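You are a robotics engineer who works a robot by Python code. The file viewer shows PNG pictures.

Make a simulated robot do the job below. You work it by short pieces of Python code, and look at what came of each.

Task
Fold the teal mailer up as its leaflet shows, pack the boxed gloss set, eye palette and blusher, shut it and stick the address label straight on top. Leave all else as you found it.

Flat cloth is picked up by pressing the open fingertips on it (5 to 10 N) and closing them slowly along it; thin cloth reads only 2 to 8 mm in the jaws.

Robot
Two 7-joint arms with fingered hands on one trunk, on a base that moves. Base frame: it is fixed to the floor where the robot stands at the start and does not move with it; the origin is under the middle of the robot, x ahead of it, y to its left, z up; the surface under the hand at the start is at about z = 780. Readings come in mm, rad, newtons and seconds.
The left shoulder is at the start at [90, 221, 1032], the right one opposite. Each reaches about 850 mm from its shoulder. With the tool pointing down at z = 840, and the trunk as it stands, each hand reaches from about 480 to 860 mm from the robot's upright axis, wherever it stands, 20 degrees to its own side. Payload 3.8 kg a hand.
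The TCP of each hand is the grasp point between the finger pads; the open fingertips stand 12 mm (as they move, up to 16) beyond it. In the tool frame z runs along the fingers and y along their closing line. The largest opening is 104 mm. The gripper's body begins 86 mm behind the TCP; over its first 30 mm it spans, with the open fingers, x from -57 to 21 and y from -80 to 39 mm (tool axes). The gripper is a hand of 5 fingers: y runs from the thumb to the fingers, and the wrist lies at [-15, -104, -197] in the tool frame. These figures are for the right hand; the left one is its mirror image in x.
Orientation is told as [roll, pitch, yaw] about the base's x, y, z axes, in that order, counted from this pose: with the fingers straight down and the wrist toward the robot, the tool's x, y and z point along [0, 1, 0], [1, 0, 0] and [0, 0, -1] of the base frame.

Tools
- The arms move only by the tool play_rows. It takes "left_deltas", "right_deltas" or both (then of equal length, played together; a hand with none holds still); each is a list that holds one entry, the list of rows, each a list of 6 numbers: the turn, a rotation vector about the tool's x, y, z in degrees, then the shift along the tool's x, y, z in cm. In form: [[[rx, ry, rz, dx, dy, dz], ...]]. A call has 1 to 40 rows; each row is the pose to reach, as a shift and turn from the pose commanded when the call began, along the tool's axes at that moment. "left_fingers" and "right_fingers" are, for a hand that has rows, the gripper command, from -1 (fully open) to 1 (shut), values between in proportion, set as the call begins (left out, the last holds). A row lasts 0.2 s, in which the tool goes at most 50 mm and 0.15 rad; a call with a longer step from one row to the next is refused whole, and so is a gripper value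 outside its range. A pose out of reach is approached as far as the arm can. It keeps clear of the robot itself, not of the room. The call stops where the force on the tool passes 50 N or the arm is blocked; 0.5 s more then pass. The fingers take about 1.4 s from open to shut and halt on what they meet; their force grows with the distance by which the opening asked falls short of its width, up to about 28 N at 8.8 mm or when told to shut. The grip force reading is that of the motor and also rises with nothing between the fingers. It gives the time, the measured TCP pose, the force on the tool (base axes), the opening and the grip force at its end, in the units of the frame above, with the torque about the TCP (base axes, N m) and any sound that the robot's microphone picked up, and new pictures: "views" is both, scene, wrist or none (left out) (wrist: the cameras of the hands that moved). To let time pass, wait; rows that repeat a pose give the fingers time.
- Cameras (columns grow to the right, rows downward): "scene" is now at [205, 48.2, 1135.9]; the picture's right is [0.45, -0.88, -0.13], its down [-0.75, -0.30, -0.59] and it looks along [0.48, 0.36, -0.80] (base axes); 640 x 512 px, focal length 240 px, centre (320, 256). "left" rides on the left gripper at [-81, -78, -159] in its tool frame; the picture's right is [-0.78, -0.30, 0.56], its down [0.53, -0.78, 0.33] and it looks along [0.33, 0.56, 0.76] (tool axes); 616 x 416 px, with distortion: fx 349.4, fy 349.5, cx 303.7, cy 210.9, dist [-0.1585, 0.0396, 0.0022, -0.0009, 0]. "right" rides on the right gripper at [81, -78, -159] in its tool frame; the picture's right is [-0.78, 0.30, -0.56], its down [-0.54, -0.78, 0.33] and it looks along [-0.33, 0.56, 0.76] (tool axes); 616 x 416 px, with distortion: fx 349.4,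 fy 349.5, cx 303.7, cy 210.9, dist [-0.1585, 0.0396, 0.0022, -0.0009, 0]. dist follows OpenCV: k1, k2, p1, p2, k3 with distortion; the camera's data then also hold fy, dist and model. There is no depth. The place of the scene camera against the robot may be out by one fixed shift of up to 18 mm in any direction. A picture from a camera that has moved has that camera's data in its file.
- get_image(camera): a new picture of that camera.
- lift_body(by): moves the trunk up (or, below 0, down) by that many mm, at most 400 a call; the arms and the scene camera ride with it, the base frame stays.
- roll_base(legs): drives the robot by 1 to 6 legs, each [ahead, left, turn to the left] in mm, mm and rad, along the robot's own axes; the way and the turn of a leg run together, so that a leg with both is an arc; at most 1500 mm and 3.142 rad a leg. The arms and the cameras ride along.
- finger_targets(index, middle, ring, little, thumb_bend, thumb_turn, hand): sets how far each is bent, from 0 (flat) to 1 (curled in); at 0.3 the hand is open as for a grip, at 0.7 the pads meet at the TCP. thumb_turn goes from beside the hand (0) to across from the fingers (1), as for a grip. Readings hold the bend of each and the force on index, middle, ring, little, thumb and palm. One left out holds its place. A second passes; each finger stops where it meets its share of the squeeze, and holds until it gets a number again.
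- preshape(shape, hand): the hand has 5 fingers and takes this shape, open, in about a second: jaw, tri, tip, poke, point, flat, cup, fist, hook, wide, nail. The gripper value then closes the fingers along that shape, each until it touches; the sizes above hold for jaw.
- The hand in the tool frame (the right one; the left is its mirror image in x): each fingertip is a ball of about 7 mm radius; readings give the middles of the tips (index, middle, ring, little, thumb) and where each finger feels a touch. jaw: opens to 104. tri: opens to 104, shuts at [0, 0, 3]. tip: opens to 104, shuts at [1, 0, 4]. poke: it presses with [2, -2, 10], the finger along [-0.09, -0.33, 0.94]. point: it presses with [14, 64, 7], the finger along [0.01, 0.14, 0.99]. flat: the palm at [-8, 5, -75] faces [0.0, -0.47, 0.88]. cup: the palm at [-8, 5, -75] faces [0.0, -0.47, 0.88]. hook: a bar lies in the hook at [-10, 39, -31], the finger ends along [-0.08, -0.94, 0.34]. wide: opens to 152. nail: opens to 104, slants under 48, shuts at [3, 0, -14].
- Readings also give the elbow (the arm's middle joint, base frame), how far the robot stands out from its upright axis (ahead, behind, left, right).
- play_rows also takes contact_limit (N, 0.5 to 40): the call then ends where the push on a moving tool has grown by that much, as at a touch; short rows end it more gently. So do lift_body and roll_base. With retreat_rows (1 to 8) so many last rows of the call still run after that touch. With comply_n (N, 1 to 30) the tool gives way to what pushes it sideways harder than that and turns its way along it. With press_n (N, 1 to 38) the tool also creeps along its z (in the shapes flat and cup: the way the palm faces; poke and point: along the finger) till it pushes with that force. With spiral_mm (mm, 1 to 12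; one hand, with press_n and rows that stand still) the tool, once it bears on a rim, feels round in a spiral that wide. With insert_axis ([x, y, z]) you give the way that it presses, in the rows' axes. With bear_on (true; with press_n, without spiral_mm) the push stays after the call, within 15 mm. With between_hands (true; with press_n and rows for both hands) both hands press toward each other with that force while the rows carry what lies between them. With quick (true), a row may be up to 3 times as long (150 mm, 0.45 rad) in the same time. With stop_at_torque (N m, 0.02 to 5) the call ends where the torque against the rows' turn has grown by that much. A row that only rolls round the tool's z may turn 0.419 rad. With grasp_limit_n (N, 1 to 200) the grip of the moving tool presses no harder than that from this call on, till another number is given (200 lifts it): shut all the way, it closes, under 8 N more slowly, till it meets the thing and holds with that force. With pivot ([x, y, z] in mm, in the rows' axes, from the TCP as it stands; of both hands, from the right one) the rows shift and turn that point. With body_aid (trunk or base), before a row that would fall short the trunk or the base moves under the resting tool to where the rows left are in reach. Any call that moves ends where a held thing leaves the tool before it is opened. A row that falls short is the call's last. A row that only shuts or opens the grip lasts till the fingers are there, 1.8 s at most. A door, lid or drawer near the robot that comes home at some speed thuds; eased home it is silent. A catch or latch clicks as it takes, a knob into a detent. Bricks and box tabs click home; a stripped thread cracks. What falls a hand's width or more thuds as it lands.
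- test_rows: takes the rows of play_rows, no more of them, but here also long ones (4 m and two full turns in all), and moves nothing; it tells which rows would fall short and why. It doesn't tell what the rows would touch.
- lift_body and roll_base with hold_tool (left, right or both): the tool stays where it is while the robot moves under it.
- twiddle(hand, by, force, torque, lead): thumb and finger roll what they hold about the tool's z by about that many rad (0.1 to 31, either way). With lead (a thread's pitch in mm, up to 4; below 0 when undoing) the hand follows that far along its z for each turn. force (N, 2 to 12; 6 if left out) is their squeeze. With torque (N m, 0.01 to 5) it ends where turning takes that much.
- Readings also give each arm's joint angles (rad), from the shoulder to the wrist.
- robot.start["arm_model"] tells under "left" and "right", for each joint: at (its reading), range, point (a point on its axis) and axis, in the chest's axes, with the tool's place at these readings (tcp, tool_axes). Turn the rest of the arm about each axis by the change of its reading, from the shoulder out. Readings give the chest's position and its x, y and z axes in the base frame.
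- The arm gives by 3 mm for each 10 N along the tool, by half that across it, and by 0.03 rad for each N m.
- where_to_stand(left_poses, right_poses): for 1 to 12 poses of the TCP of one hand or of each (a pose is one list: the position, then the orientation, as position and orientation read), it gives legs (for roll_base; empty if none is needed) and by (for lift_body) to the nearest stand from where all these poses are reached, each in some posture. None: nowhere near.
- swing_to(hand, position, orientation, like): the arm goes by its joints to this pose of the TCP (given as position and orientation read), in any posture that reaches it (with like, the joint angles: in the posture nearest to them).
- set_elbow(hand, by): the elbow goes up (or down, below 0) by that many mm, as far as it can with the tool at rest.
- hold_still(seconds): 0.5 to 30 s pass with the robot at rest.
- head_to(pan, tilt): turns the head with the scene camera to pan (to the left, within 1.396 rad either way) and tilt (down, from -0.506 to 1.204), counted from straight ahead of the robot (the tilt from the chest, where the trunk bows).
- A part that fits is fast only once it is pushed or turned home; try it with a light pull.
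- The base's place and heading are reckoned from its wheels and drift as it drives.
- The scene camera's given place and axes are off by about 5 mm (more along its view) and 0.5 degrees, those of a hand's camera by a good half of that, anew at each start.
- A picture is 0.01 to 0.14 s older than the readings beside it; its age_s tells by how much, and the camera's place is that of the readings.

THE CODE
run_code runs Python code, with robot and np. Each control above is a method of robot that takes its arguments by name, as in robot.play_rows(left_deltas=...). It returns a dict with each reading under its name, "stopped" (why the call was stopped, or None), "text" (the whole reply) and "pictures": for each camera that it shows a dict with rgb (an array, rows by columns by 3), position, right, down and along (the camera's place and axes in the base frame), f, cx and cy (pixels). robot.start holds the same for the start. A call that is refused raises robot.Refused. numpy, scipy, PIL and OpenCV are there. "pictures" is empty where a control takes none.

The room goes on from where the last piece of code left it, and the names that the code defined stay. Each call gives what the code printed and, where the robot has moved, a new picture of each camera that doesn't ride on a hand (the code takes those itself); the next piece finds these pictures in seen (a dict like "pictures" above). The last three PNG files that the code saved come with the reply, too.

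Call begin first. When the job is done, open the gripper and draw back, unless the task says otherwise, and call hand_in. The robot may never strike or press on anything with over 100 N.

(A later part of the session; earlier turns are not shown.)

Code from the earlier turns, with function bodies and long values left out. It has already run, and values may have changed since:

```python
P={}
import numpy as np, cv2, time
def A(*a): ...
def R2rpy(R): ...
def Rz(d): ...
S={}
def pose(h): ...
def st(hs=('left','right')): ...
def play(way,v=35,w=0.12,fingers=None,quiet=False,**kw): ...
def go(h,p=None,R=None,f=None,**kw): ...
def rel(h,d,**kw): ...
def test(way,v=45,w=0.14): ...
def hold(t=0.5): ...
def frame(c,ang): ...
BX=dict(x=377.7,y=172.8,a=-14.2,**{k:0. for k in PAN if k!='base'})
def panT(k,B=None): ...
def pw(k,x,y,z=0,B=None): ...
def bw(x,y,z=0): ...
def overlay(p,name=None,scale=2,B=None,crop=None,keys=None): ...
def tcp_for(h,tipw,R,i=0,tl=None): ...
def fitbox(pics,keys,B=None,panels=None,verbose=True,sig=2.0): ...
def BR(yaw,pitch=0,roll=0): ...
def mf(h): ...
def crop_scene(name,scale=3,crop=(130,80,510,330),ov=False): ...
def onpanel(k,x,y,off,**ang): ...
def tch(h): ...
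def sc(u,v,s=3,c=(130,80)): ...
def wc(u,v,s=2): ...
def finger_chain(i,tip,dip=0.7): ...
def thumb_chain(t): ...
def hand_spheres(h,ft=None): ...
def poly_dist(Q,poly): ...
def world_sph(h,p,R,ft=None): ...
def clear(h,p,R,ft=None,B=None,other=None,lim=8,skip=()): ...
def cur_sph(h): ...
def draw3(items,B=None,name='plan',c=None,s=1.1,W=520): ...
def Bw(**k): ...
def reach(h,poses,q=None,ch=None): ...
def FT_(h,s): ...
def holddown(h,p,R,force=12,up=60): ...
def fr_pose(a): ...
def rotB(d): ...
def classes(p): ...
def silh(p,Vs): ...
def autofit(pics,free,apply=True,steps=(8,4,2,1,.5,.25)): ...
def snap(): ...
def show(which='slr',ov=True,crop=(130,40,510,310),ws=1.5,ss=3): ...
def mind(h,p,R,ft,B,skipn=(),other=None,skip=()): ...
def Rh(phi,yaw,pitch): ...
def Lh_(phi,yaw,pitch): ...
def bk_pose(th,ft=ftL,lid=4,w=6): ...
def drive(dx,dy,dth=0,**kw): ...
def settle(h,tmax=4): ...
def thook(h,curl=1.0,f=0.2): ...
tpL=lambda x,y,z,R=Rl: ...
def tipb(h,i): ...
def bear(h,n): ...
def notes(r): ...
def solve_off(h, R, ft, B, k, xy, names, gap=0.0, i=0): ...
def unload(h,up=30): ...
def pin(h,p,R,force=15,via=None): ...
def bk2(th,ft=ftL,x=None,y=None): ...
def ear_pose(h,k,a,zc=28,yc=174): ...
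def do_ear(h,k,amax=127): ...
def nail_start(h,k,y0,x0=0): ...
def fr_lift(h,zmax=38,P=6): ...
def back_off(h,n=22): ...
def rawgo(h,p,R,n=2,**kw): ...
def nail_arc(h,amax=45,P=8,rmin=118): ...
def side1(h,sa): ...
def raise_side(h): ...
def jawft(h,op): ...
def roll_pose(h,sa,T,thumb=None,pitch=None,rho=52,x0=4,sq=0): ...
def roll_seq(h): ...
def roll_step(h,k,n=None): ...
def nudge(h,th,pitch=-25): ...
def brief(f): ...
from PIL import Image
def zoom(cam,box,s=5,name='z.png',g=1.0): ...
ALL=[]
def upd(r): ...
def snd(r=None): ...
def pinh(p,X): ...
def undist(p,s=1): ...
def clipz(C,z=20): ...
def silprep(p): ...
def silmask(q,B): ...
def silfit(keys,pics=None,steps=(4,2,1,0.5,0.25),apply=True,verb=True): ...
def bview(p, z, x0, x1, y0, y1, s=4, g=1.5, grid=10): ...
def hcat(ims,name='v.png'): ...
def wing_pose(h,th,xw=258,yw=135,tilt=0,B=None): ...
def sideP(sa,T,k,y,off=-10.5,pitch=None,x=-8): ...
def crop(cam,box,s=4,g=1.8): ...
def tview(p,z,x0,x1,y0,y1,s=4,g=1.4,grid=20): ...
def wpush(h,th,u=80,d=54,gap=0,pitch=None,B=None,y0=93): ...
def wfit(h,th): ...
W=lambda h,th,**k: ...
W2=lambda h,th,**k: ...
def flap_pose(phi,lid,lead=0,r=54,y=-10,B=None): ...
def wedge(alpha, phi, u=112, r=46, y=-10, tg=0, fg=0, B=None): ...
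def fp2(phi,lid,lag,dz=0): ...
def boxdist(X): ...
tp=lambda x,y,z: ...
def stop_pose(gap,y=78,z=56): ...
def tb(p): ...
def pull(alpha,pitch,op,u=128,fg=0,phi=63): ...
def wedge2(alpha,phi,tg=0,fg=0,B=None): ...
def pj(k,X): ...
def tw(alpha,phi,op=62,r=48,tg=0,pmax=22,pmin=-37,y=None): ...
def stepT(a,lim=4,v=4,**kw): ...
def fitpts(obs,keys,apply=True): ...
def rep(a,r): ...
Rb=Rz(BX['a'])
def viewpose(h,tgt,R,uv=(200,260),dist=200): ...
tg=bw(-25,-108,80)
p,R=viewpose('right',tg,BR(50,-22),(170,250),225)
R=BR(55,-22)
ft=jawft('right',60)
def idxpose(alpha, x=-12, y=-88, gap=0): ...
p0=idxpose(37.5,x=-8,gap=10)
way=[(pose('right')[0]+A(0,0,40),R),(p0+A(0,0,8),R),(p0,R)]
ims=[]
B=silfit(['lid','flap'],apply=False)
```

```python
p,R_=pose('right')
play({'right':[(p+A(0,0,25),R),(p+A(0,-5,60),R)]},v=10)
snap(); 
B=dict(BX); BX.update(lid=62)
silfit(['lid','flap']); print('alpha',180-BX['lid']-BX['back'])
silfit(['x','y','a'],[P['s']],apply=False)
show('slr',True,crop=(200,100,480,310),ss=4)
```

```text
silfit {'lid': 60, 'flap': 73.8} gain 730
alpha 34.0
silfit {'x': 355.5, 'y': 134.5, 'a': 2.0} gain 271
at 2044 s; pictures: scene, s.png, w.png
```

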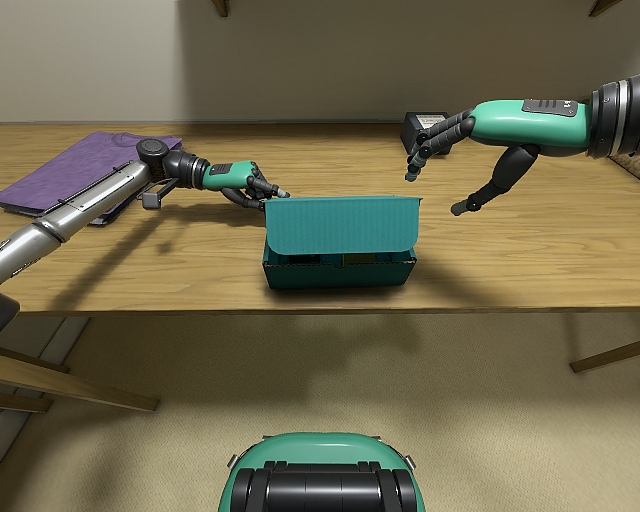

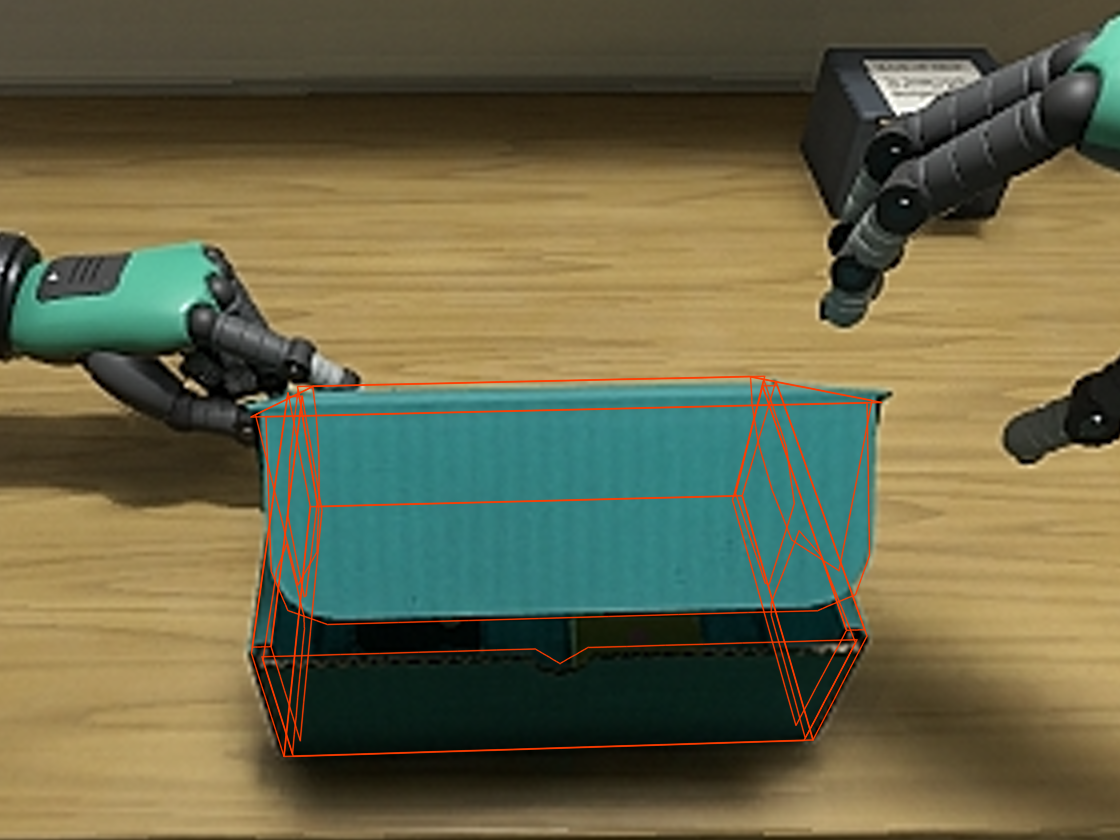

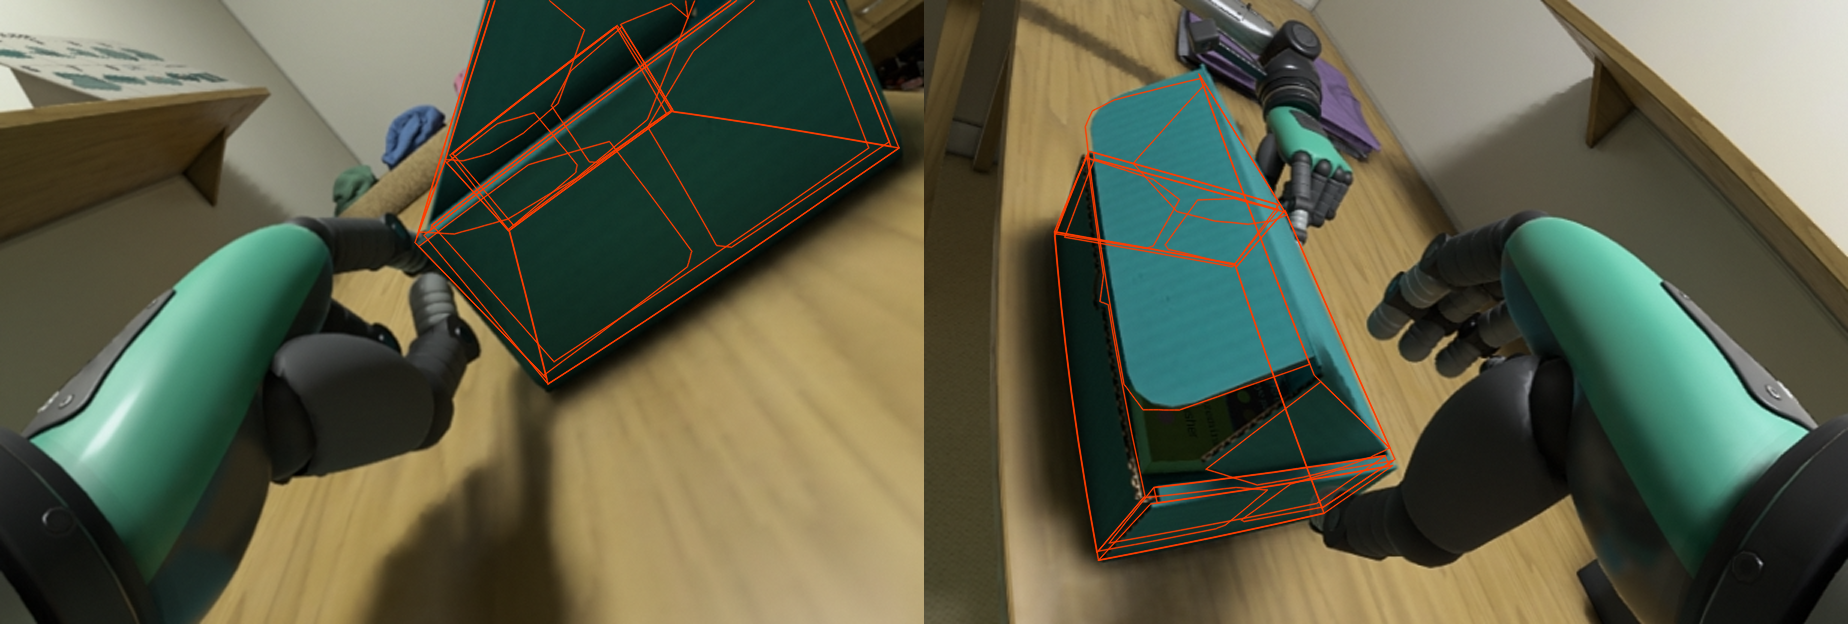

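```python
BX.update(lid=59,flap=74,x=355,y=134.8,a=1.9); Rb=Rz(BX['a'])
s=tw(35,74,op=76,r=45,tg=12,pmin=-26)
print(np.degrees(R2rpy(s[1])),tb(s[0]),clear('right',s[0],s[1],s[4],BX,other=cur_sph('left'),lim=20))
way=[(bw(-30,-110,215),BR(30,-8)),(bw(-45,10,215),BR(5,-3)),(s[0]+A(0,0,30),s[1]),(s[0],s[1])]
seqU=[((35,74),72),((34,84),68),((33,94),64),((32,103),60),((31,109),57)]
for a,op in seqU:
    q=tw(*a,op=op,r=45,pmin=-28); print(a,np.degrees(R2rpy(q[1])).round(0),clear('right',q[0],q[1],q[4],q[3],lim=12),tb(pw('flap',371,0,-2.6,q[3])))
print(test({'right':way+[tw(*a,op=op,r=45,pmin=-28)[:2] for a,op in seqU]})[:60])
play({'right':way},fingers={'right':1-76/52})
def stepU(a,op,lim=3,v=3,pmin=-28,r_=45):
    s=tw(*a,op=op,r=r_,pmin=pmin)
    r=play({'right':[(s[0],s[1])]},v=v,contact_limit=lim,fingers={'right':1-op/52}); hold(0.5); rep(a,r)
    BX.update(lid=s[3]['lid'],flap=s[3]['flap']); return r
for a,op in seqU:
    r=stepU(a,op)
    if r['stopped']: break
st(); snap(); show('lr',True); hcat([crop('wr',(70,160,400,416),4,2.0)],'v.png')
```

```text
[ 0.  -6.9  1.9] [-45.   52.  157.7] mid3/lid:13 th3/flap:13 idx3/lid:13 ring3/lid:16
(35, 74) [ 0. -7.  2.] th3/flap:1 mid3/lid:7 idx3/lid:7 ring3/lid:10 [-95.9   0.  119.5]
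(34, 84) [  0. -14.   2.] th3/flap:1 mid3/lid:6 idx3/lid:7 ring3/lid:10 [-88.5  -0.  107.5]
(33, 94) [  0. -20.   2.] th3/flap:1 mid3/lid:7 idx3/lid:7 ring3/lid:10 th2/flap:12 [-79.3   0.   97.4]
(32, 103) [  0. -26.   2.] th3/flap:1 mid3/lid:7 idx3/lid:7 ring3/lid:9 th2/flap:11 [-69.9   0.   89.9]
(31, 109) [  0. -28.   2.] th3/flap:1 mid3/lid:5 idx3/lid:5 ring3/lid:8 th2/flap:10 [-63.2   0.   85.1]
every row is in reach
right fingertips at the last pose, as 
  !! right off by 4.9 mm 0.007 rad
  !! right off by 4.7 mm 0.005 rad
(35, 74) None FR [-0.1  0.5 -0.1] FL [-0.1  0.2  0.2] th [-84.6  48.7 137.1] [  3.8  38.  146.1] None
(34, 84) None FR [-0.5  0.1  0.8] FL [ 1.4  0.7 -0.7] th [-79.9  51.7 128.9] [  1.7  40.7 149. ] [None, None, None, None, [-0.1, -38.2, 9.3]]
(33, 94) None FR [-1.1 -0.1  0.7] FL [1.8 0.2 0.2] th [-75.9  52.2 120.8] [ -0.6  41.7 147.5] [None, None, None, None, [-0.2, -36.2, 7.6]]
(32, 103) None FR [-2.2 -1.1  0.6] FL [1.7 0.5 0.1] th [-70.   53.9 115.4] [ -2.7  42.8 147.3] [None, None, None, None, [0.7, -34.2, 8.6]]
(31, 109) None FR [-2.7  0.1  1.1] FL [2.4 0.  0.1] th [-65.4  51.6 108.8] [ -1.8  40.5 142.1] [None, None, None, None, [0.0, -31.3, 7.0]]
L p [455.5 267.1 802.1] rpy [ -0.4 -35.2 -91.4] F [ 3.5 -0.1 -0.5] op 95.9 ff [0.0, 0.0, 0.1, 0.1, 2.4, 0.0] q [1.31, 0.73, -1.05, 1.18, 2.41, -1.25, -1.49] elb [158.6 554.4 923.1]
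R p [318.1 185.2 912.7] rpy [  0.2 -28.1   1.7] F [-2.3  0.2  0.8] op 56.6 ff [0.0, 0.0, 0.0, 0.0, 2.5, 0.1] q [2.13, 0.39, -1.74, 2.36, 0.65, -1.76, 1.92] elb [ 220.1 -146.2 1106.1]
at 2060 s; pictures: scene, w.png, v.png
```

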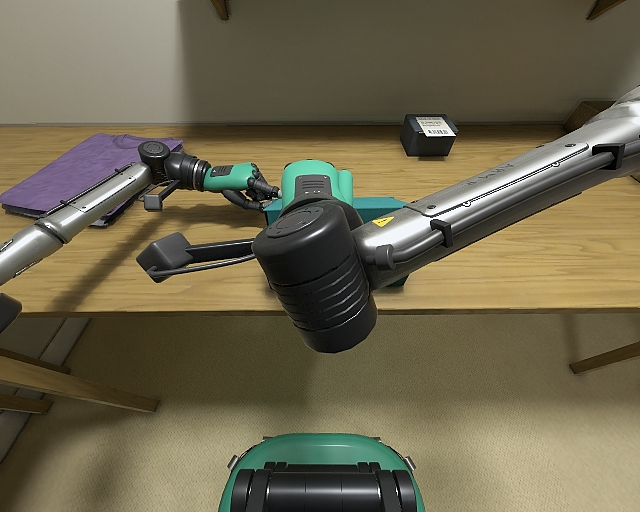

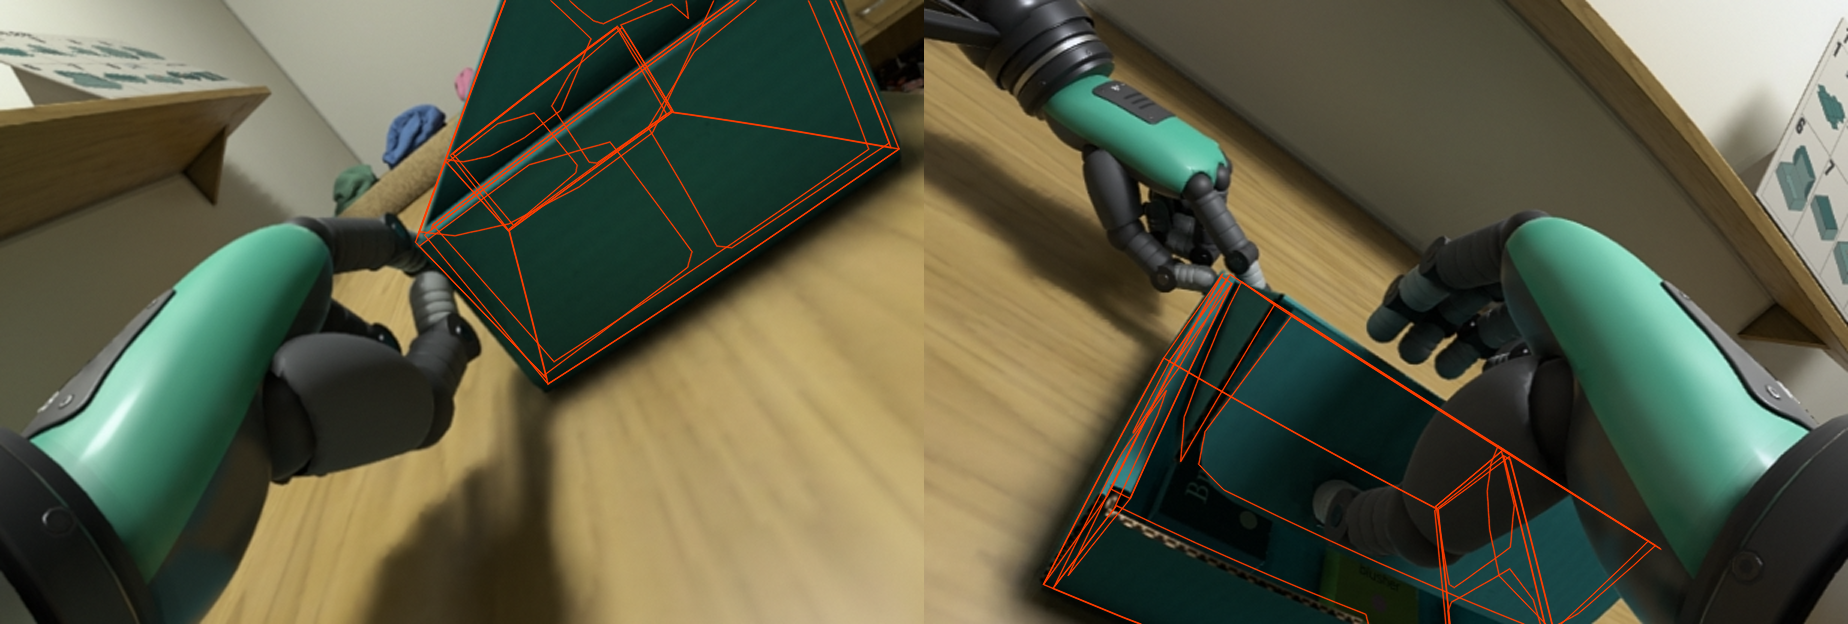

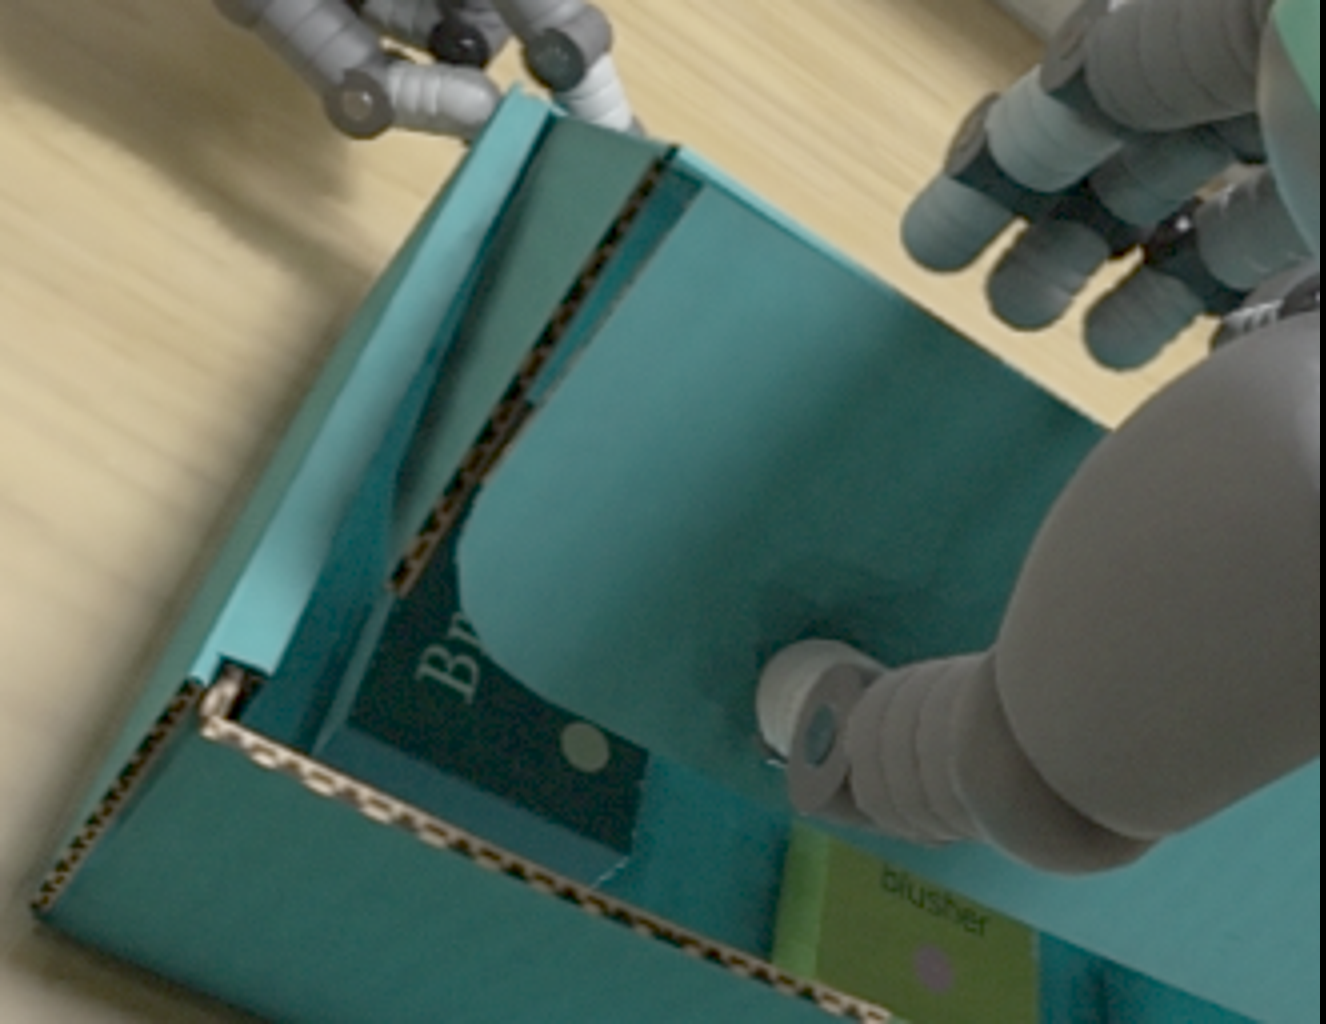

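```python
ims=[]
for a,op in [((28,108),55),((25,107),55),((22,105),55)]:
    r=stepU(a,op,v=2.5)
    snap(); ims.append(crop('wr',(70,220,400,416),3,2.0))
    if r['stopped']: break
st(); 
Image.fromarray(np.vstack([np.array(i) for i in ims])).save('v.png')
```

```text
(28, 108) None FR [-2.3 -0.1  0.8] FL [ 2.  -0.1  0.2] th [-69.9  53.9 102.9] [ -7.   42.7 135.3] [None, None, None, None, [-0.1, -31.3, 7.6]]
(25, 107) None FR [-1.9 -0.3  1.4] FL [ 1.6 -0.   0.2] th [-69.3  53.   93.9] [ -8.   42.1 126. ] [None, None, None, None, [-0.6, -30.0, 7.2]]
(22, 105) None FR [-1.7 -0.6  1.6] FL [ 1.9  1.2 -0.3] th [-74.1  52.8  86.2] [-11.3  41.7 119. ] [[5.4, 30.1, 7.3], [-11.4, 30.4, 8.1], None, None, [-0.3, -30.8, 6.9]]
L p [455.6 267.4 802. ] rpy [ -0.3 -35.3 -91.4] F [1.8 0.6 0.1] op 95.9 ff [0.1, 0.0, 0.0, 0.0, 2.3, 0.1] q [1.31, 0.74, -1.05, 1.18, 2.41, -1.25, -1.49] elb [161.1 556.5 923.4]
R p [309.3 186.  889.4] rpy [  0.  -28.2   1.8] F [-0.8 -0.2  1.9] op 55.3 ff [1.1, 0.7, 0.1, 0.0, 2.0, 0.0] q [2.12, 0.36, -1.8, 2.38, 0.6, -1.78, 1.98] elb [ 222.4 -135.5 1098.7]
at 2069 s; pictures: scene, v.png
```

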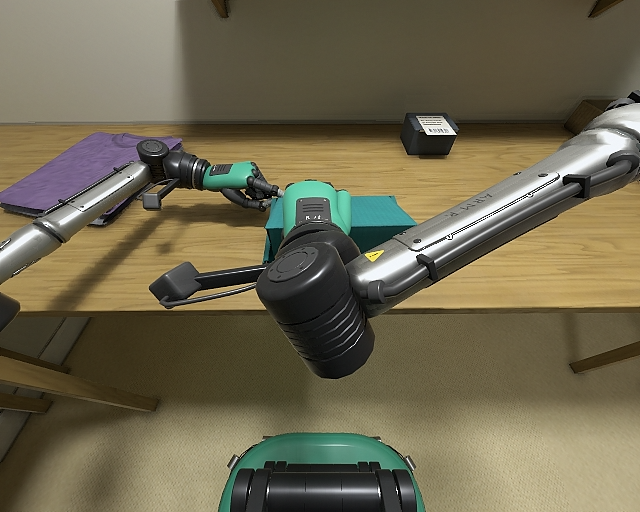

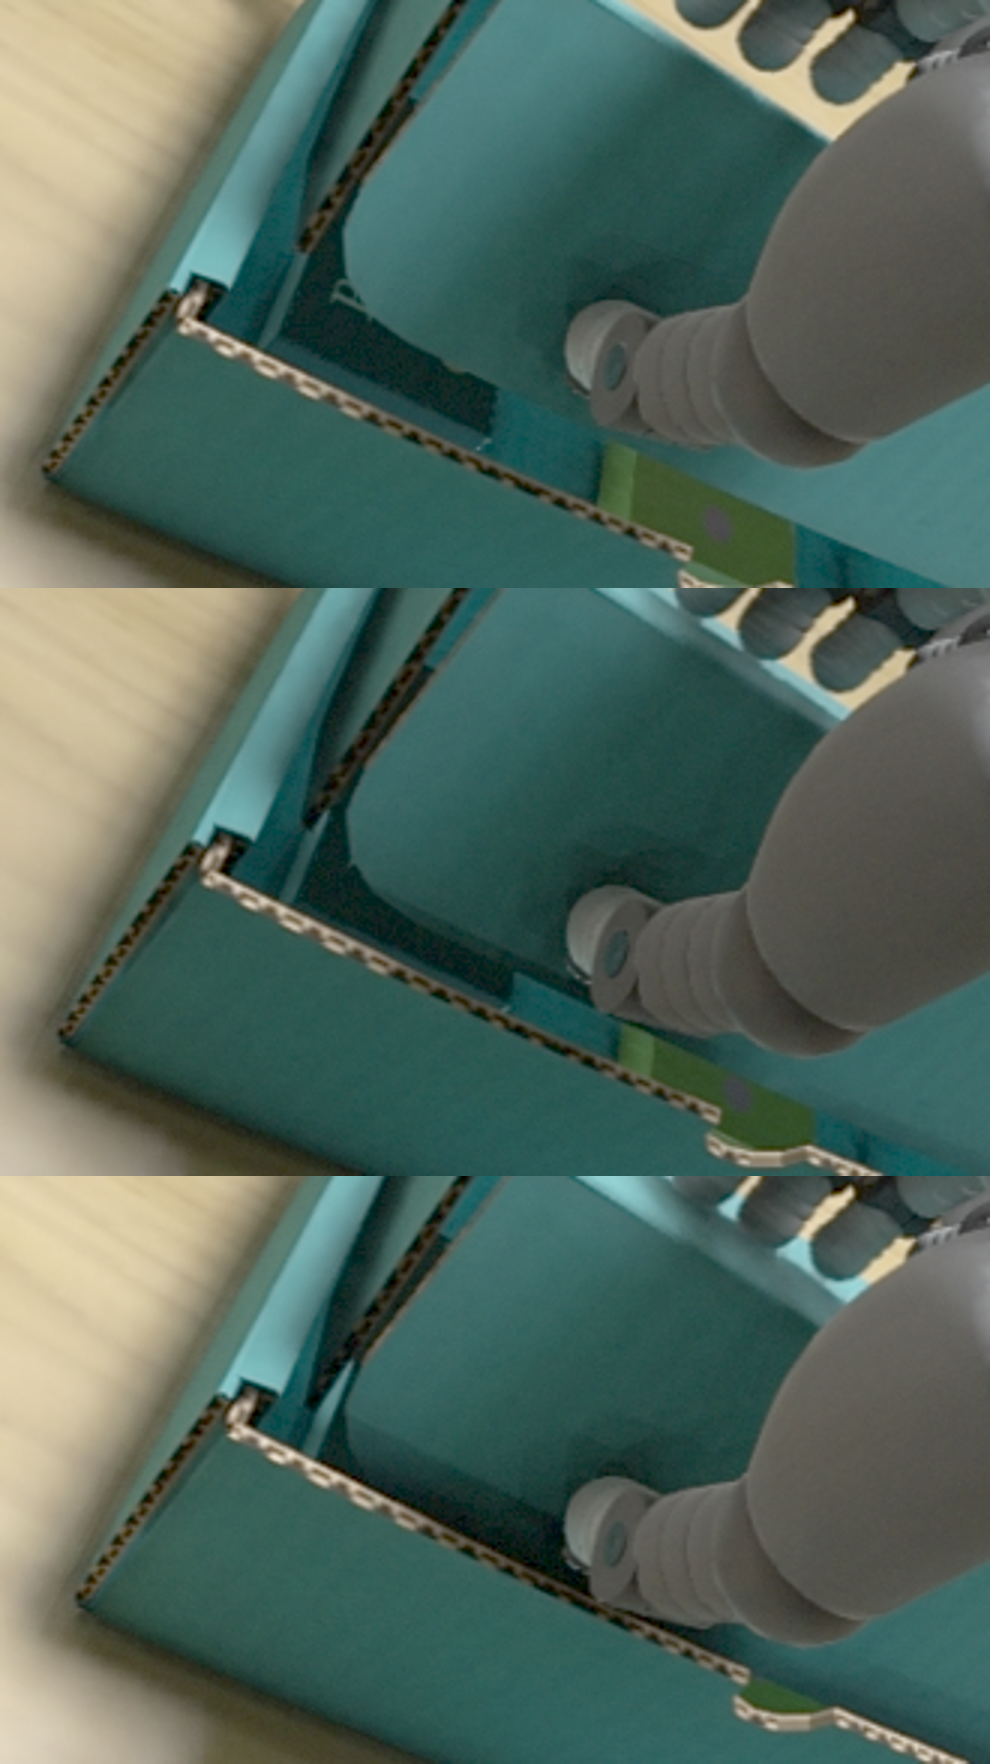

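```python
seqF=[pull(17,-19,57,u=106,phi=100),pull(14,-14,64,u=112,phi=92),pull(10,-11,72,u=118,phi=88),pull(6,-10,76,u=124,phi=88),pull(3,-10,76,u=127,phi=88)]
for s in seqF: print(tb(s[0]),tb(s[0]+s[1]@s[4][4]),tb(s[0]+s[1]@s[4][1]),clear('right',s[0],s[1],s[4],s[3],lim=12))
print(test({'right':[s[:2] for s in seqF]})[:30])
ims=[]
for s in seqF:
    r=play({'right':[(s[0],s[1])]},v=2.5,contact_limit=3,fingers={'right':1-s[2]/52}); hold(0.5); rep(round(180-s[3]['lid']-86),r)
    BX.update(lid=s[3]['lid'],flap=s[3]['flap'])
    snap(); ims.append(crop('wr',(70,160,400,416),2,2.0))
    if r['stopped'] or mf('right')[2]>4.5: break
st(); hcat([ims[0],ims[len(ims)//2],ims[-1]],'v.png')
```

```text
[-51.2  52.  107.5] [-84.2  52.   93.5] [-16.1  41.  115.3] mid3/lid:0 idx3/lid:1 ring3/lid:4 th3/flap:10 th3/front:11
[-63.  52. 106.] [-100.4   52.    94. ] [-23.9  41.  111.6] mid3/lid:0 idx3/lid:1 ring3/lid:4
[-75.4  52.  100.8] [-117.4   52.    90.1] [-32.2  41.  105.1] mid3/lid:0 idx3/lid:1 ring3/lid:4
[-85.2  52.   93.8] [-129.4   52.    83.4] [-40.   41.   97.7] mid3/lid:0 idx3/lid:1 ring3/lid:4
[-89.3  52.   87.5] [-133.4   52.    77.2] [-44.   41.   91.4] mid3/lid:0 idx3/lid:1 ring3/lid:4
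every row is in reach
right fi
17 stopped in row 4 (right hand): the force on the tool changed by as much as was asked; the commanded pose now lies on the row's line, as far along as the tool got FR [0.4 0.8 0.9] FL [0.1 0.  0.3] th [-80.7  52.   90.7] [-14.2  39.  116.1] [[5.3, 30.9, 9.4], None, None, None, None]
L p [455.3 267.1 802.1] rpy [ -0.2 -35.3 -91.6] F [-0.3  0.2 -0.8] op 95.9 ff [0.1, 0.0, 0.1, 0.0, 0.1, 0.0] q [1.31, 0.74, -1.05, 1.19, 2.41, -1.25, -1.49] elb [163.  558.  923.3]
R p [304.8 184.9 890.2] rpy [  0.2 -21.5   1.8] F [0.3 0.9 1.3] op 56.8 ff [0.5, 0.3, 0.0, 0.0, 0.0, 0.0] q [2.1, 0.39, -1.71, 2.36, 0.73, -1.74, 1.91] elb [ 217.7 -145.9 1093.5]
at 2072 s; pictures: scene, v.png
```

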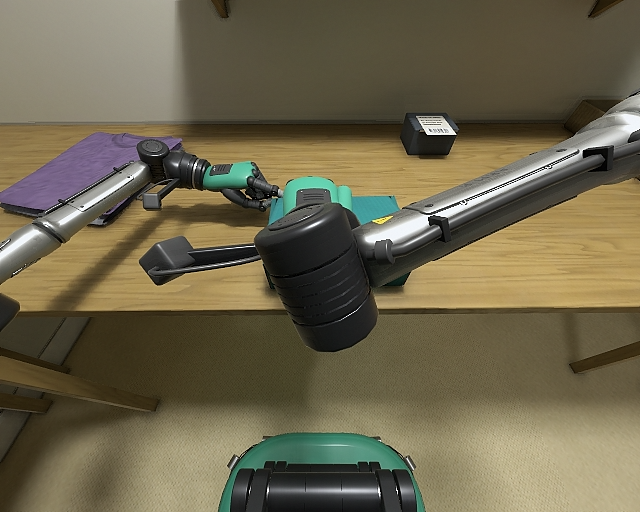

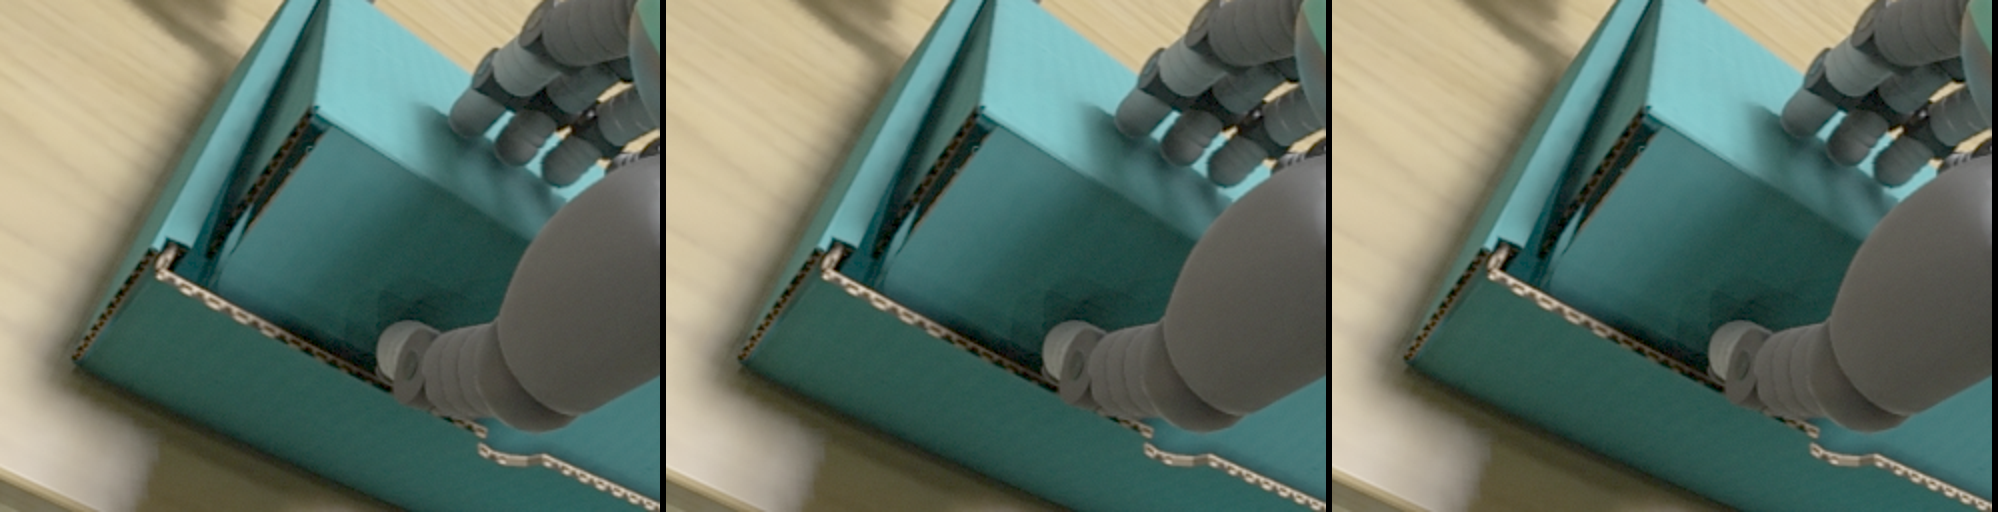

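```python
ims=[]
for s in seqF[1:]:
    r=play({'right':[(s[0],s[1])]},v=2.5,contact_limit=3,fingers={'right':1-s[2]/52}); hold(0.5); rep(round(180-s[3]['lid']-86),r)
    BX.update(lid=s[3]['lid'],flap=s[3]['flap'])
    snap(); ims.append(crop('wr',(70,160,400,416),2,2.0))
    if r['stopped'] or mf('right')[2]>4.5: break
st(); hcat([ims[0],ims[len(ims)//2],ims[-1]],'v.png')
```

```text
14 None FR [ 1.2 -0.5  2.2] FL [0.  0.  0.2] th [-101.    54.3   93.6] [-25.1  42.  111.5] [None, [-12.9, 38.4, 12.5], None, None, None]
10 None FR [ 1.3 -0.3  1.8] FL [ 0.2 -0.3 -0. ] th [-119.8   55.    90. ] [-34.4  43.8 105.1] [None, [-11.3, 41.7, 11.9], None, None, None]
6 None FR [ 1.3 -0.   1.4] FL [-0.4  0.2 -0.6] th [-128.9   50.4   82.6] [-39.4  38.5  97.4] [None, [-10.5, 45.9, 12.9], None, None, None]
3 None FR [ 0.1 -0.1  1.4] FL [-0.1 -0.3 -0. ] th [-133.2   50.5   76.6] [-45.   38.7  92.5] [None, [-10.1, 44.0, 11.7], None, None, None]
L p [455.1 267.1 802.2] rpy [ -0.2 -35.3 -91.6] F [0.2 0.2 0.2] op 95.9 ff [0.1, 0.0, 0.1, 0.1, 0.0, 0.0] q [1.31, 0.73, -1.05, 1.18, 2.41, -1.25, -1.5] elb [160.9 557.2 925.8]
R p [264.9 181.6 872.2] rpy [  0.3 -10.4   1.8] F [-1.1  0.4  1.2] op 76.4 ff [0.0, 1.3, 0.1, 0.0, 0.0, 0.0] q [2.03, 0.41, -1.64, 2.38, 0.91, -1.74, 1.9] elb [ 218.1 -149.4 1084.9]
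at 2086 s; pictures: scene, v.png
```

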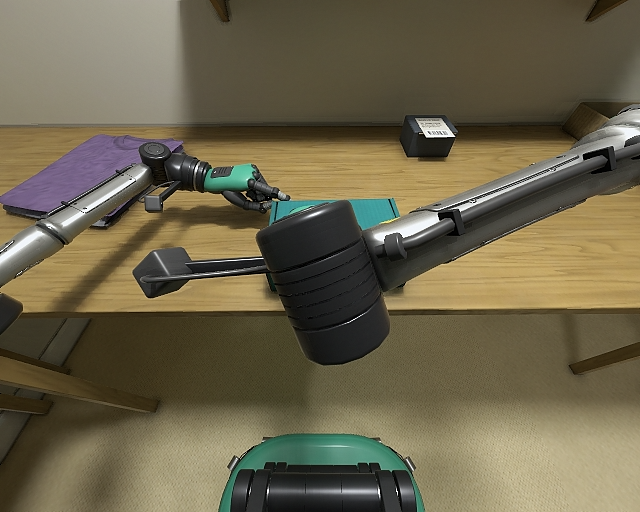

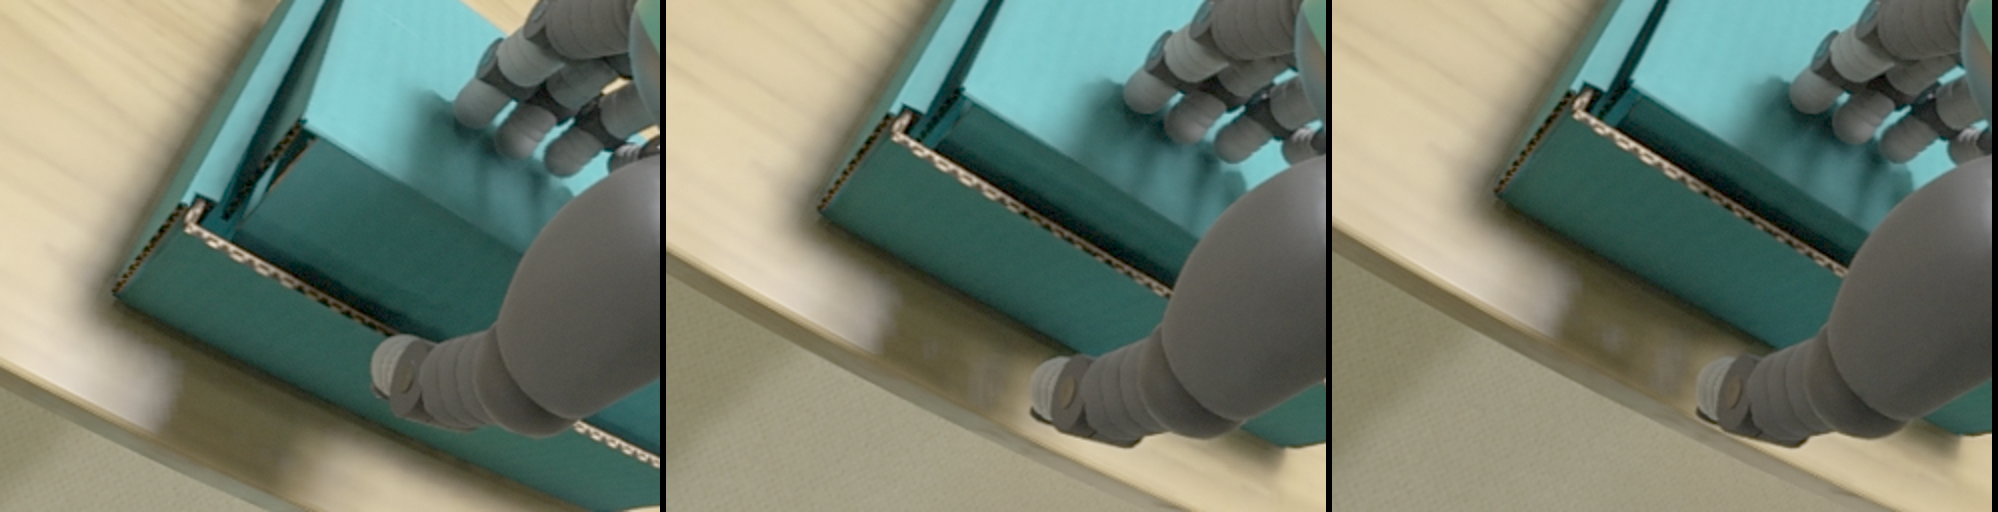

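```python
for i in range(5):
    r=rel('right',(0,0,-3),v=1.5,contact_limit=3); hold(0.5); rep(i,r)
    if r['stopped'] or mf('right')[2]>4: break
snap(); st(); hcat([crop('wr',(70,100,400,356),4,2.0)],'v.png'); BX.update(lid=94,flap=88); show('l',True)
```

```text
0 None FR [-1.1 -0.1  1.3] FL [-0.1 -0.1  0.1] th [-132.6   51.1   74.3] [-42.7  38.9  89.5] [None, [-10.4, 46.1, 12.4], None, None, None]
1 None FR [-0.4 -0.   0.9] FL [0.1 0.  0.1] th [-133.7   50.6   71.1] [-43.9  38.4  86.3] [None, [-9.9, 46.2, 12.2], None, None, None]
2 None FR [0.1 0.3 0.1] FL [ 0.1  0.1 -0.4] th [-132.    49.9   68.3] [-42.7  38.2  84.4] [None, [-9.7, 45.4, 12.2], None, None, None]
3 None FR [-0.1 -0.   0.1] FL [-0.2  0.2  0.3] th [-134.7   50.    63.5] [-45.   38.3  78.5] [None, [-10.5, 44.9, 12.2], None, None, None]
4 stopped in row 2 (right hand): the force on the tool changed by as much as was asked; the commanded pose now lies on the row's line, as far along as the tool got FR [0.1 0.  1.7] FL [-0.3  0.  -0.3] th [-134.9   50.3   63.4] [-45.2  38.4  78.6] [None, [-9.3, 45.4, 12.3], None, None, None]
L p [455.1 267.1 802.1] rpy [ -0.2 -35.3 -91.6] F [-0.3 -0.2 -0.1] op 95.9 ff [0.0, 0.1, 0.0, 0.0, 0.1, 0.0] q [1.31, 0.73, -1.05, 1.18, 2.41, -1.25, -1.5] elb [160.9 557.2 925.8]
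R p [263.5 181.2 858.4] rpy [  0.2 -10.3   1.5] F [0.3 0.3 2.9] op 77.3 ff [0.0, 2.9, 0.0, 0.0, 0.0, 0.0] q [2.01, 0.4, -1.67, 2.38, 0.86, -1.74, 1.92] elb [ 222.7 -150.7 1071.8]
at 2100 s; pictures: scene, v.png, w.png
```

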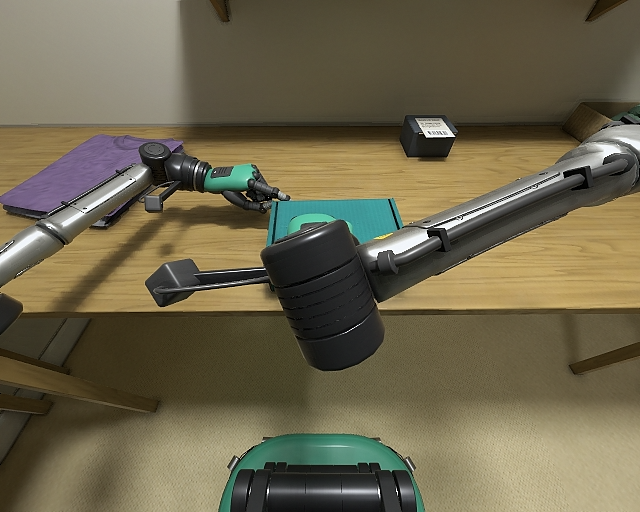

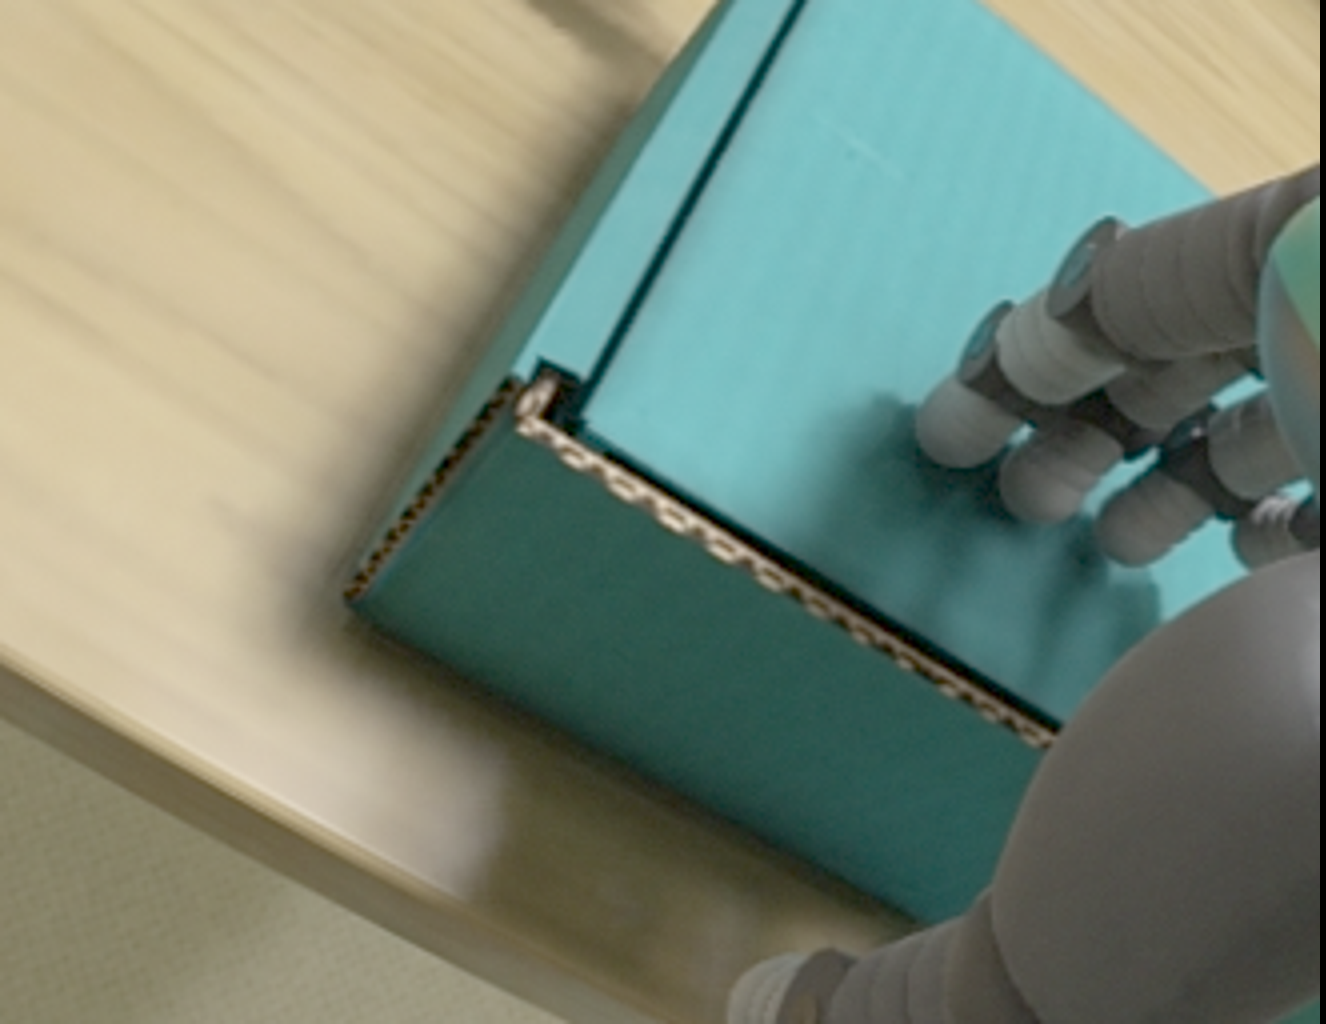

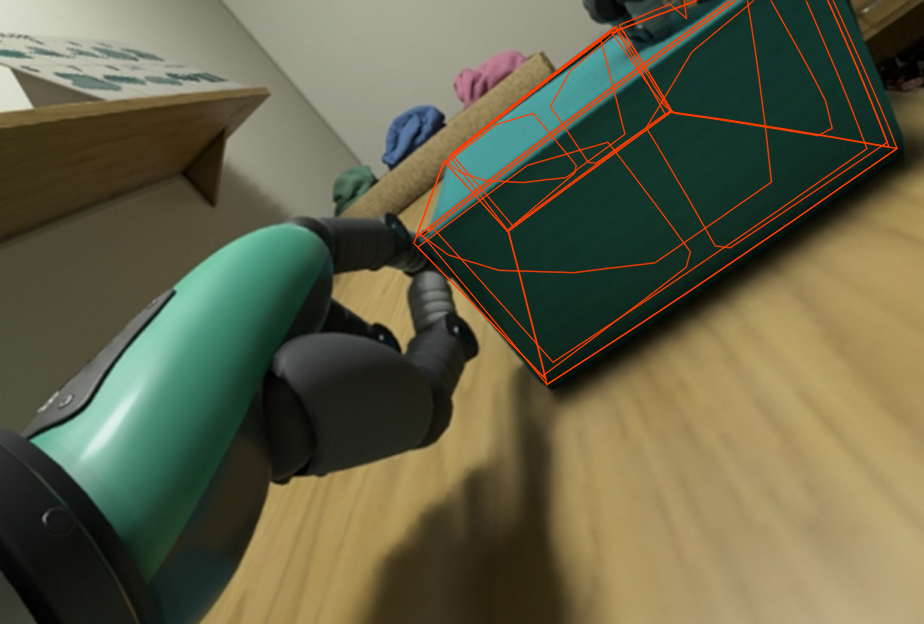

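```python
rel('right',(0,0,8),v=2); hold(0.5); rep('up8',dict(stopped=None))
rel('right',(0,0,22),v=5); 
way=[(bw(-60,30,160),BR(5,0)),(bw(-20,-100,170),BR(35,-5))]
p,R=viewpose('right',bw(-25,-60,75),BR(50,-25),(200,230),250); print(tb(p))
way.append((p,R))
print(test({'right':way})[:30])
play({'right':way}); hold(3)
snap(); st(); show('slr',False,crop=(200,100,480,310),ss=4)
print(ALL[-1].get('sound') if isinstance(ALL[-1],dict) else '')
```

```text
up8 None FR [-0.3 -0.6 -0.4] FL [ 0.2  0.1 -0.6] th [-133.7   51.1   71.5] [-43.9  39.3  86.4] None
[ -19.2 -131.   125.1]
every row is in reach
right fi
L p [455.3 267.  802.1] rpy [ -0.2 -35.3 -91.6] F [0.4 0.1 0.3] op 95.9 ff [0.1, 0.0, 0.1, 0.0, 0.0, 0.1] q [1.3, 0.72, -1.05, 1.16, 2.41, -1.25, -1.51] elb [160.5 554.4 926.4]
R p [339.8   4.3 908. ] rpy [  0.2 -24.5  51.9] F [ 0.8 -0.   0. ] op 77.3 ff [0.0, 0.0, 0.1, 0.0, 0.0, 0.0] q [1.63, 1.52, -1.32, 2.3, 1.83, -0.54, -0.28] elb [ -11.1 -353.3 1033.5]
at 2109 s; pictures: scene, s.png, w.png
```

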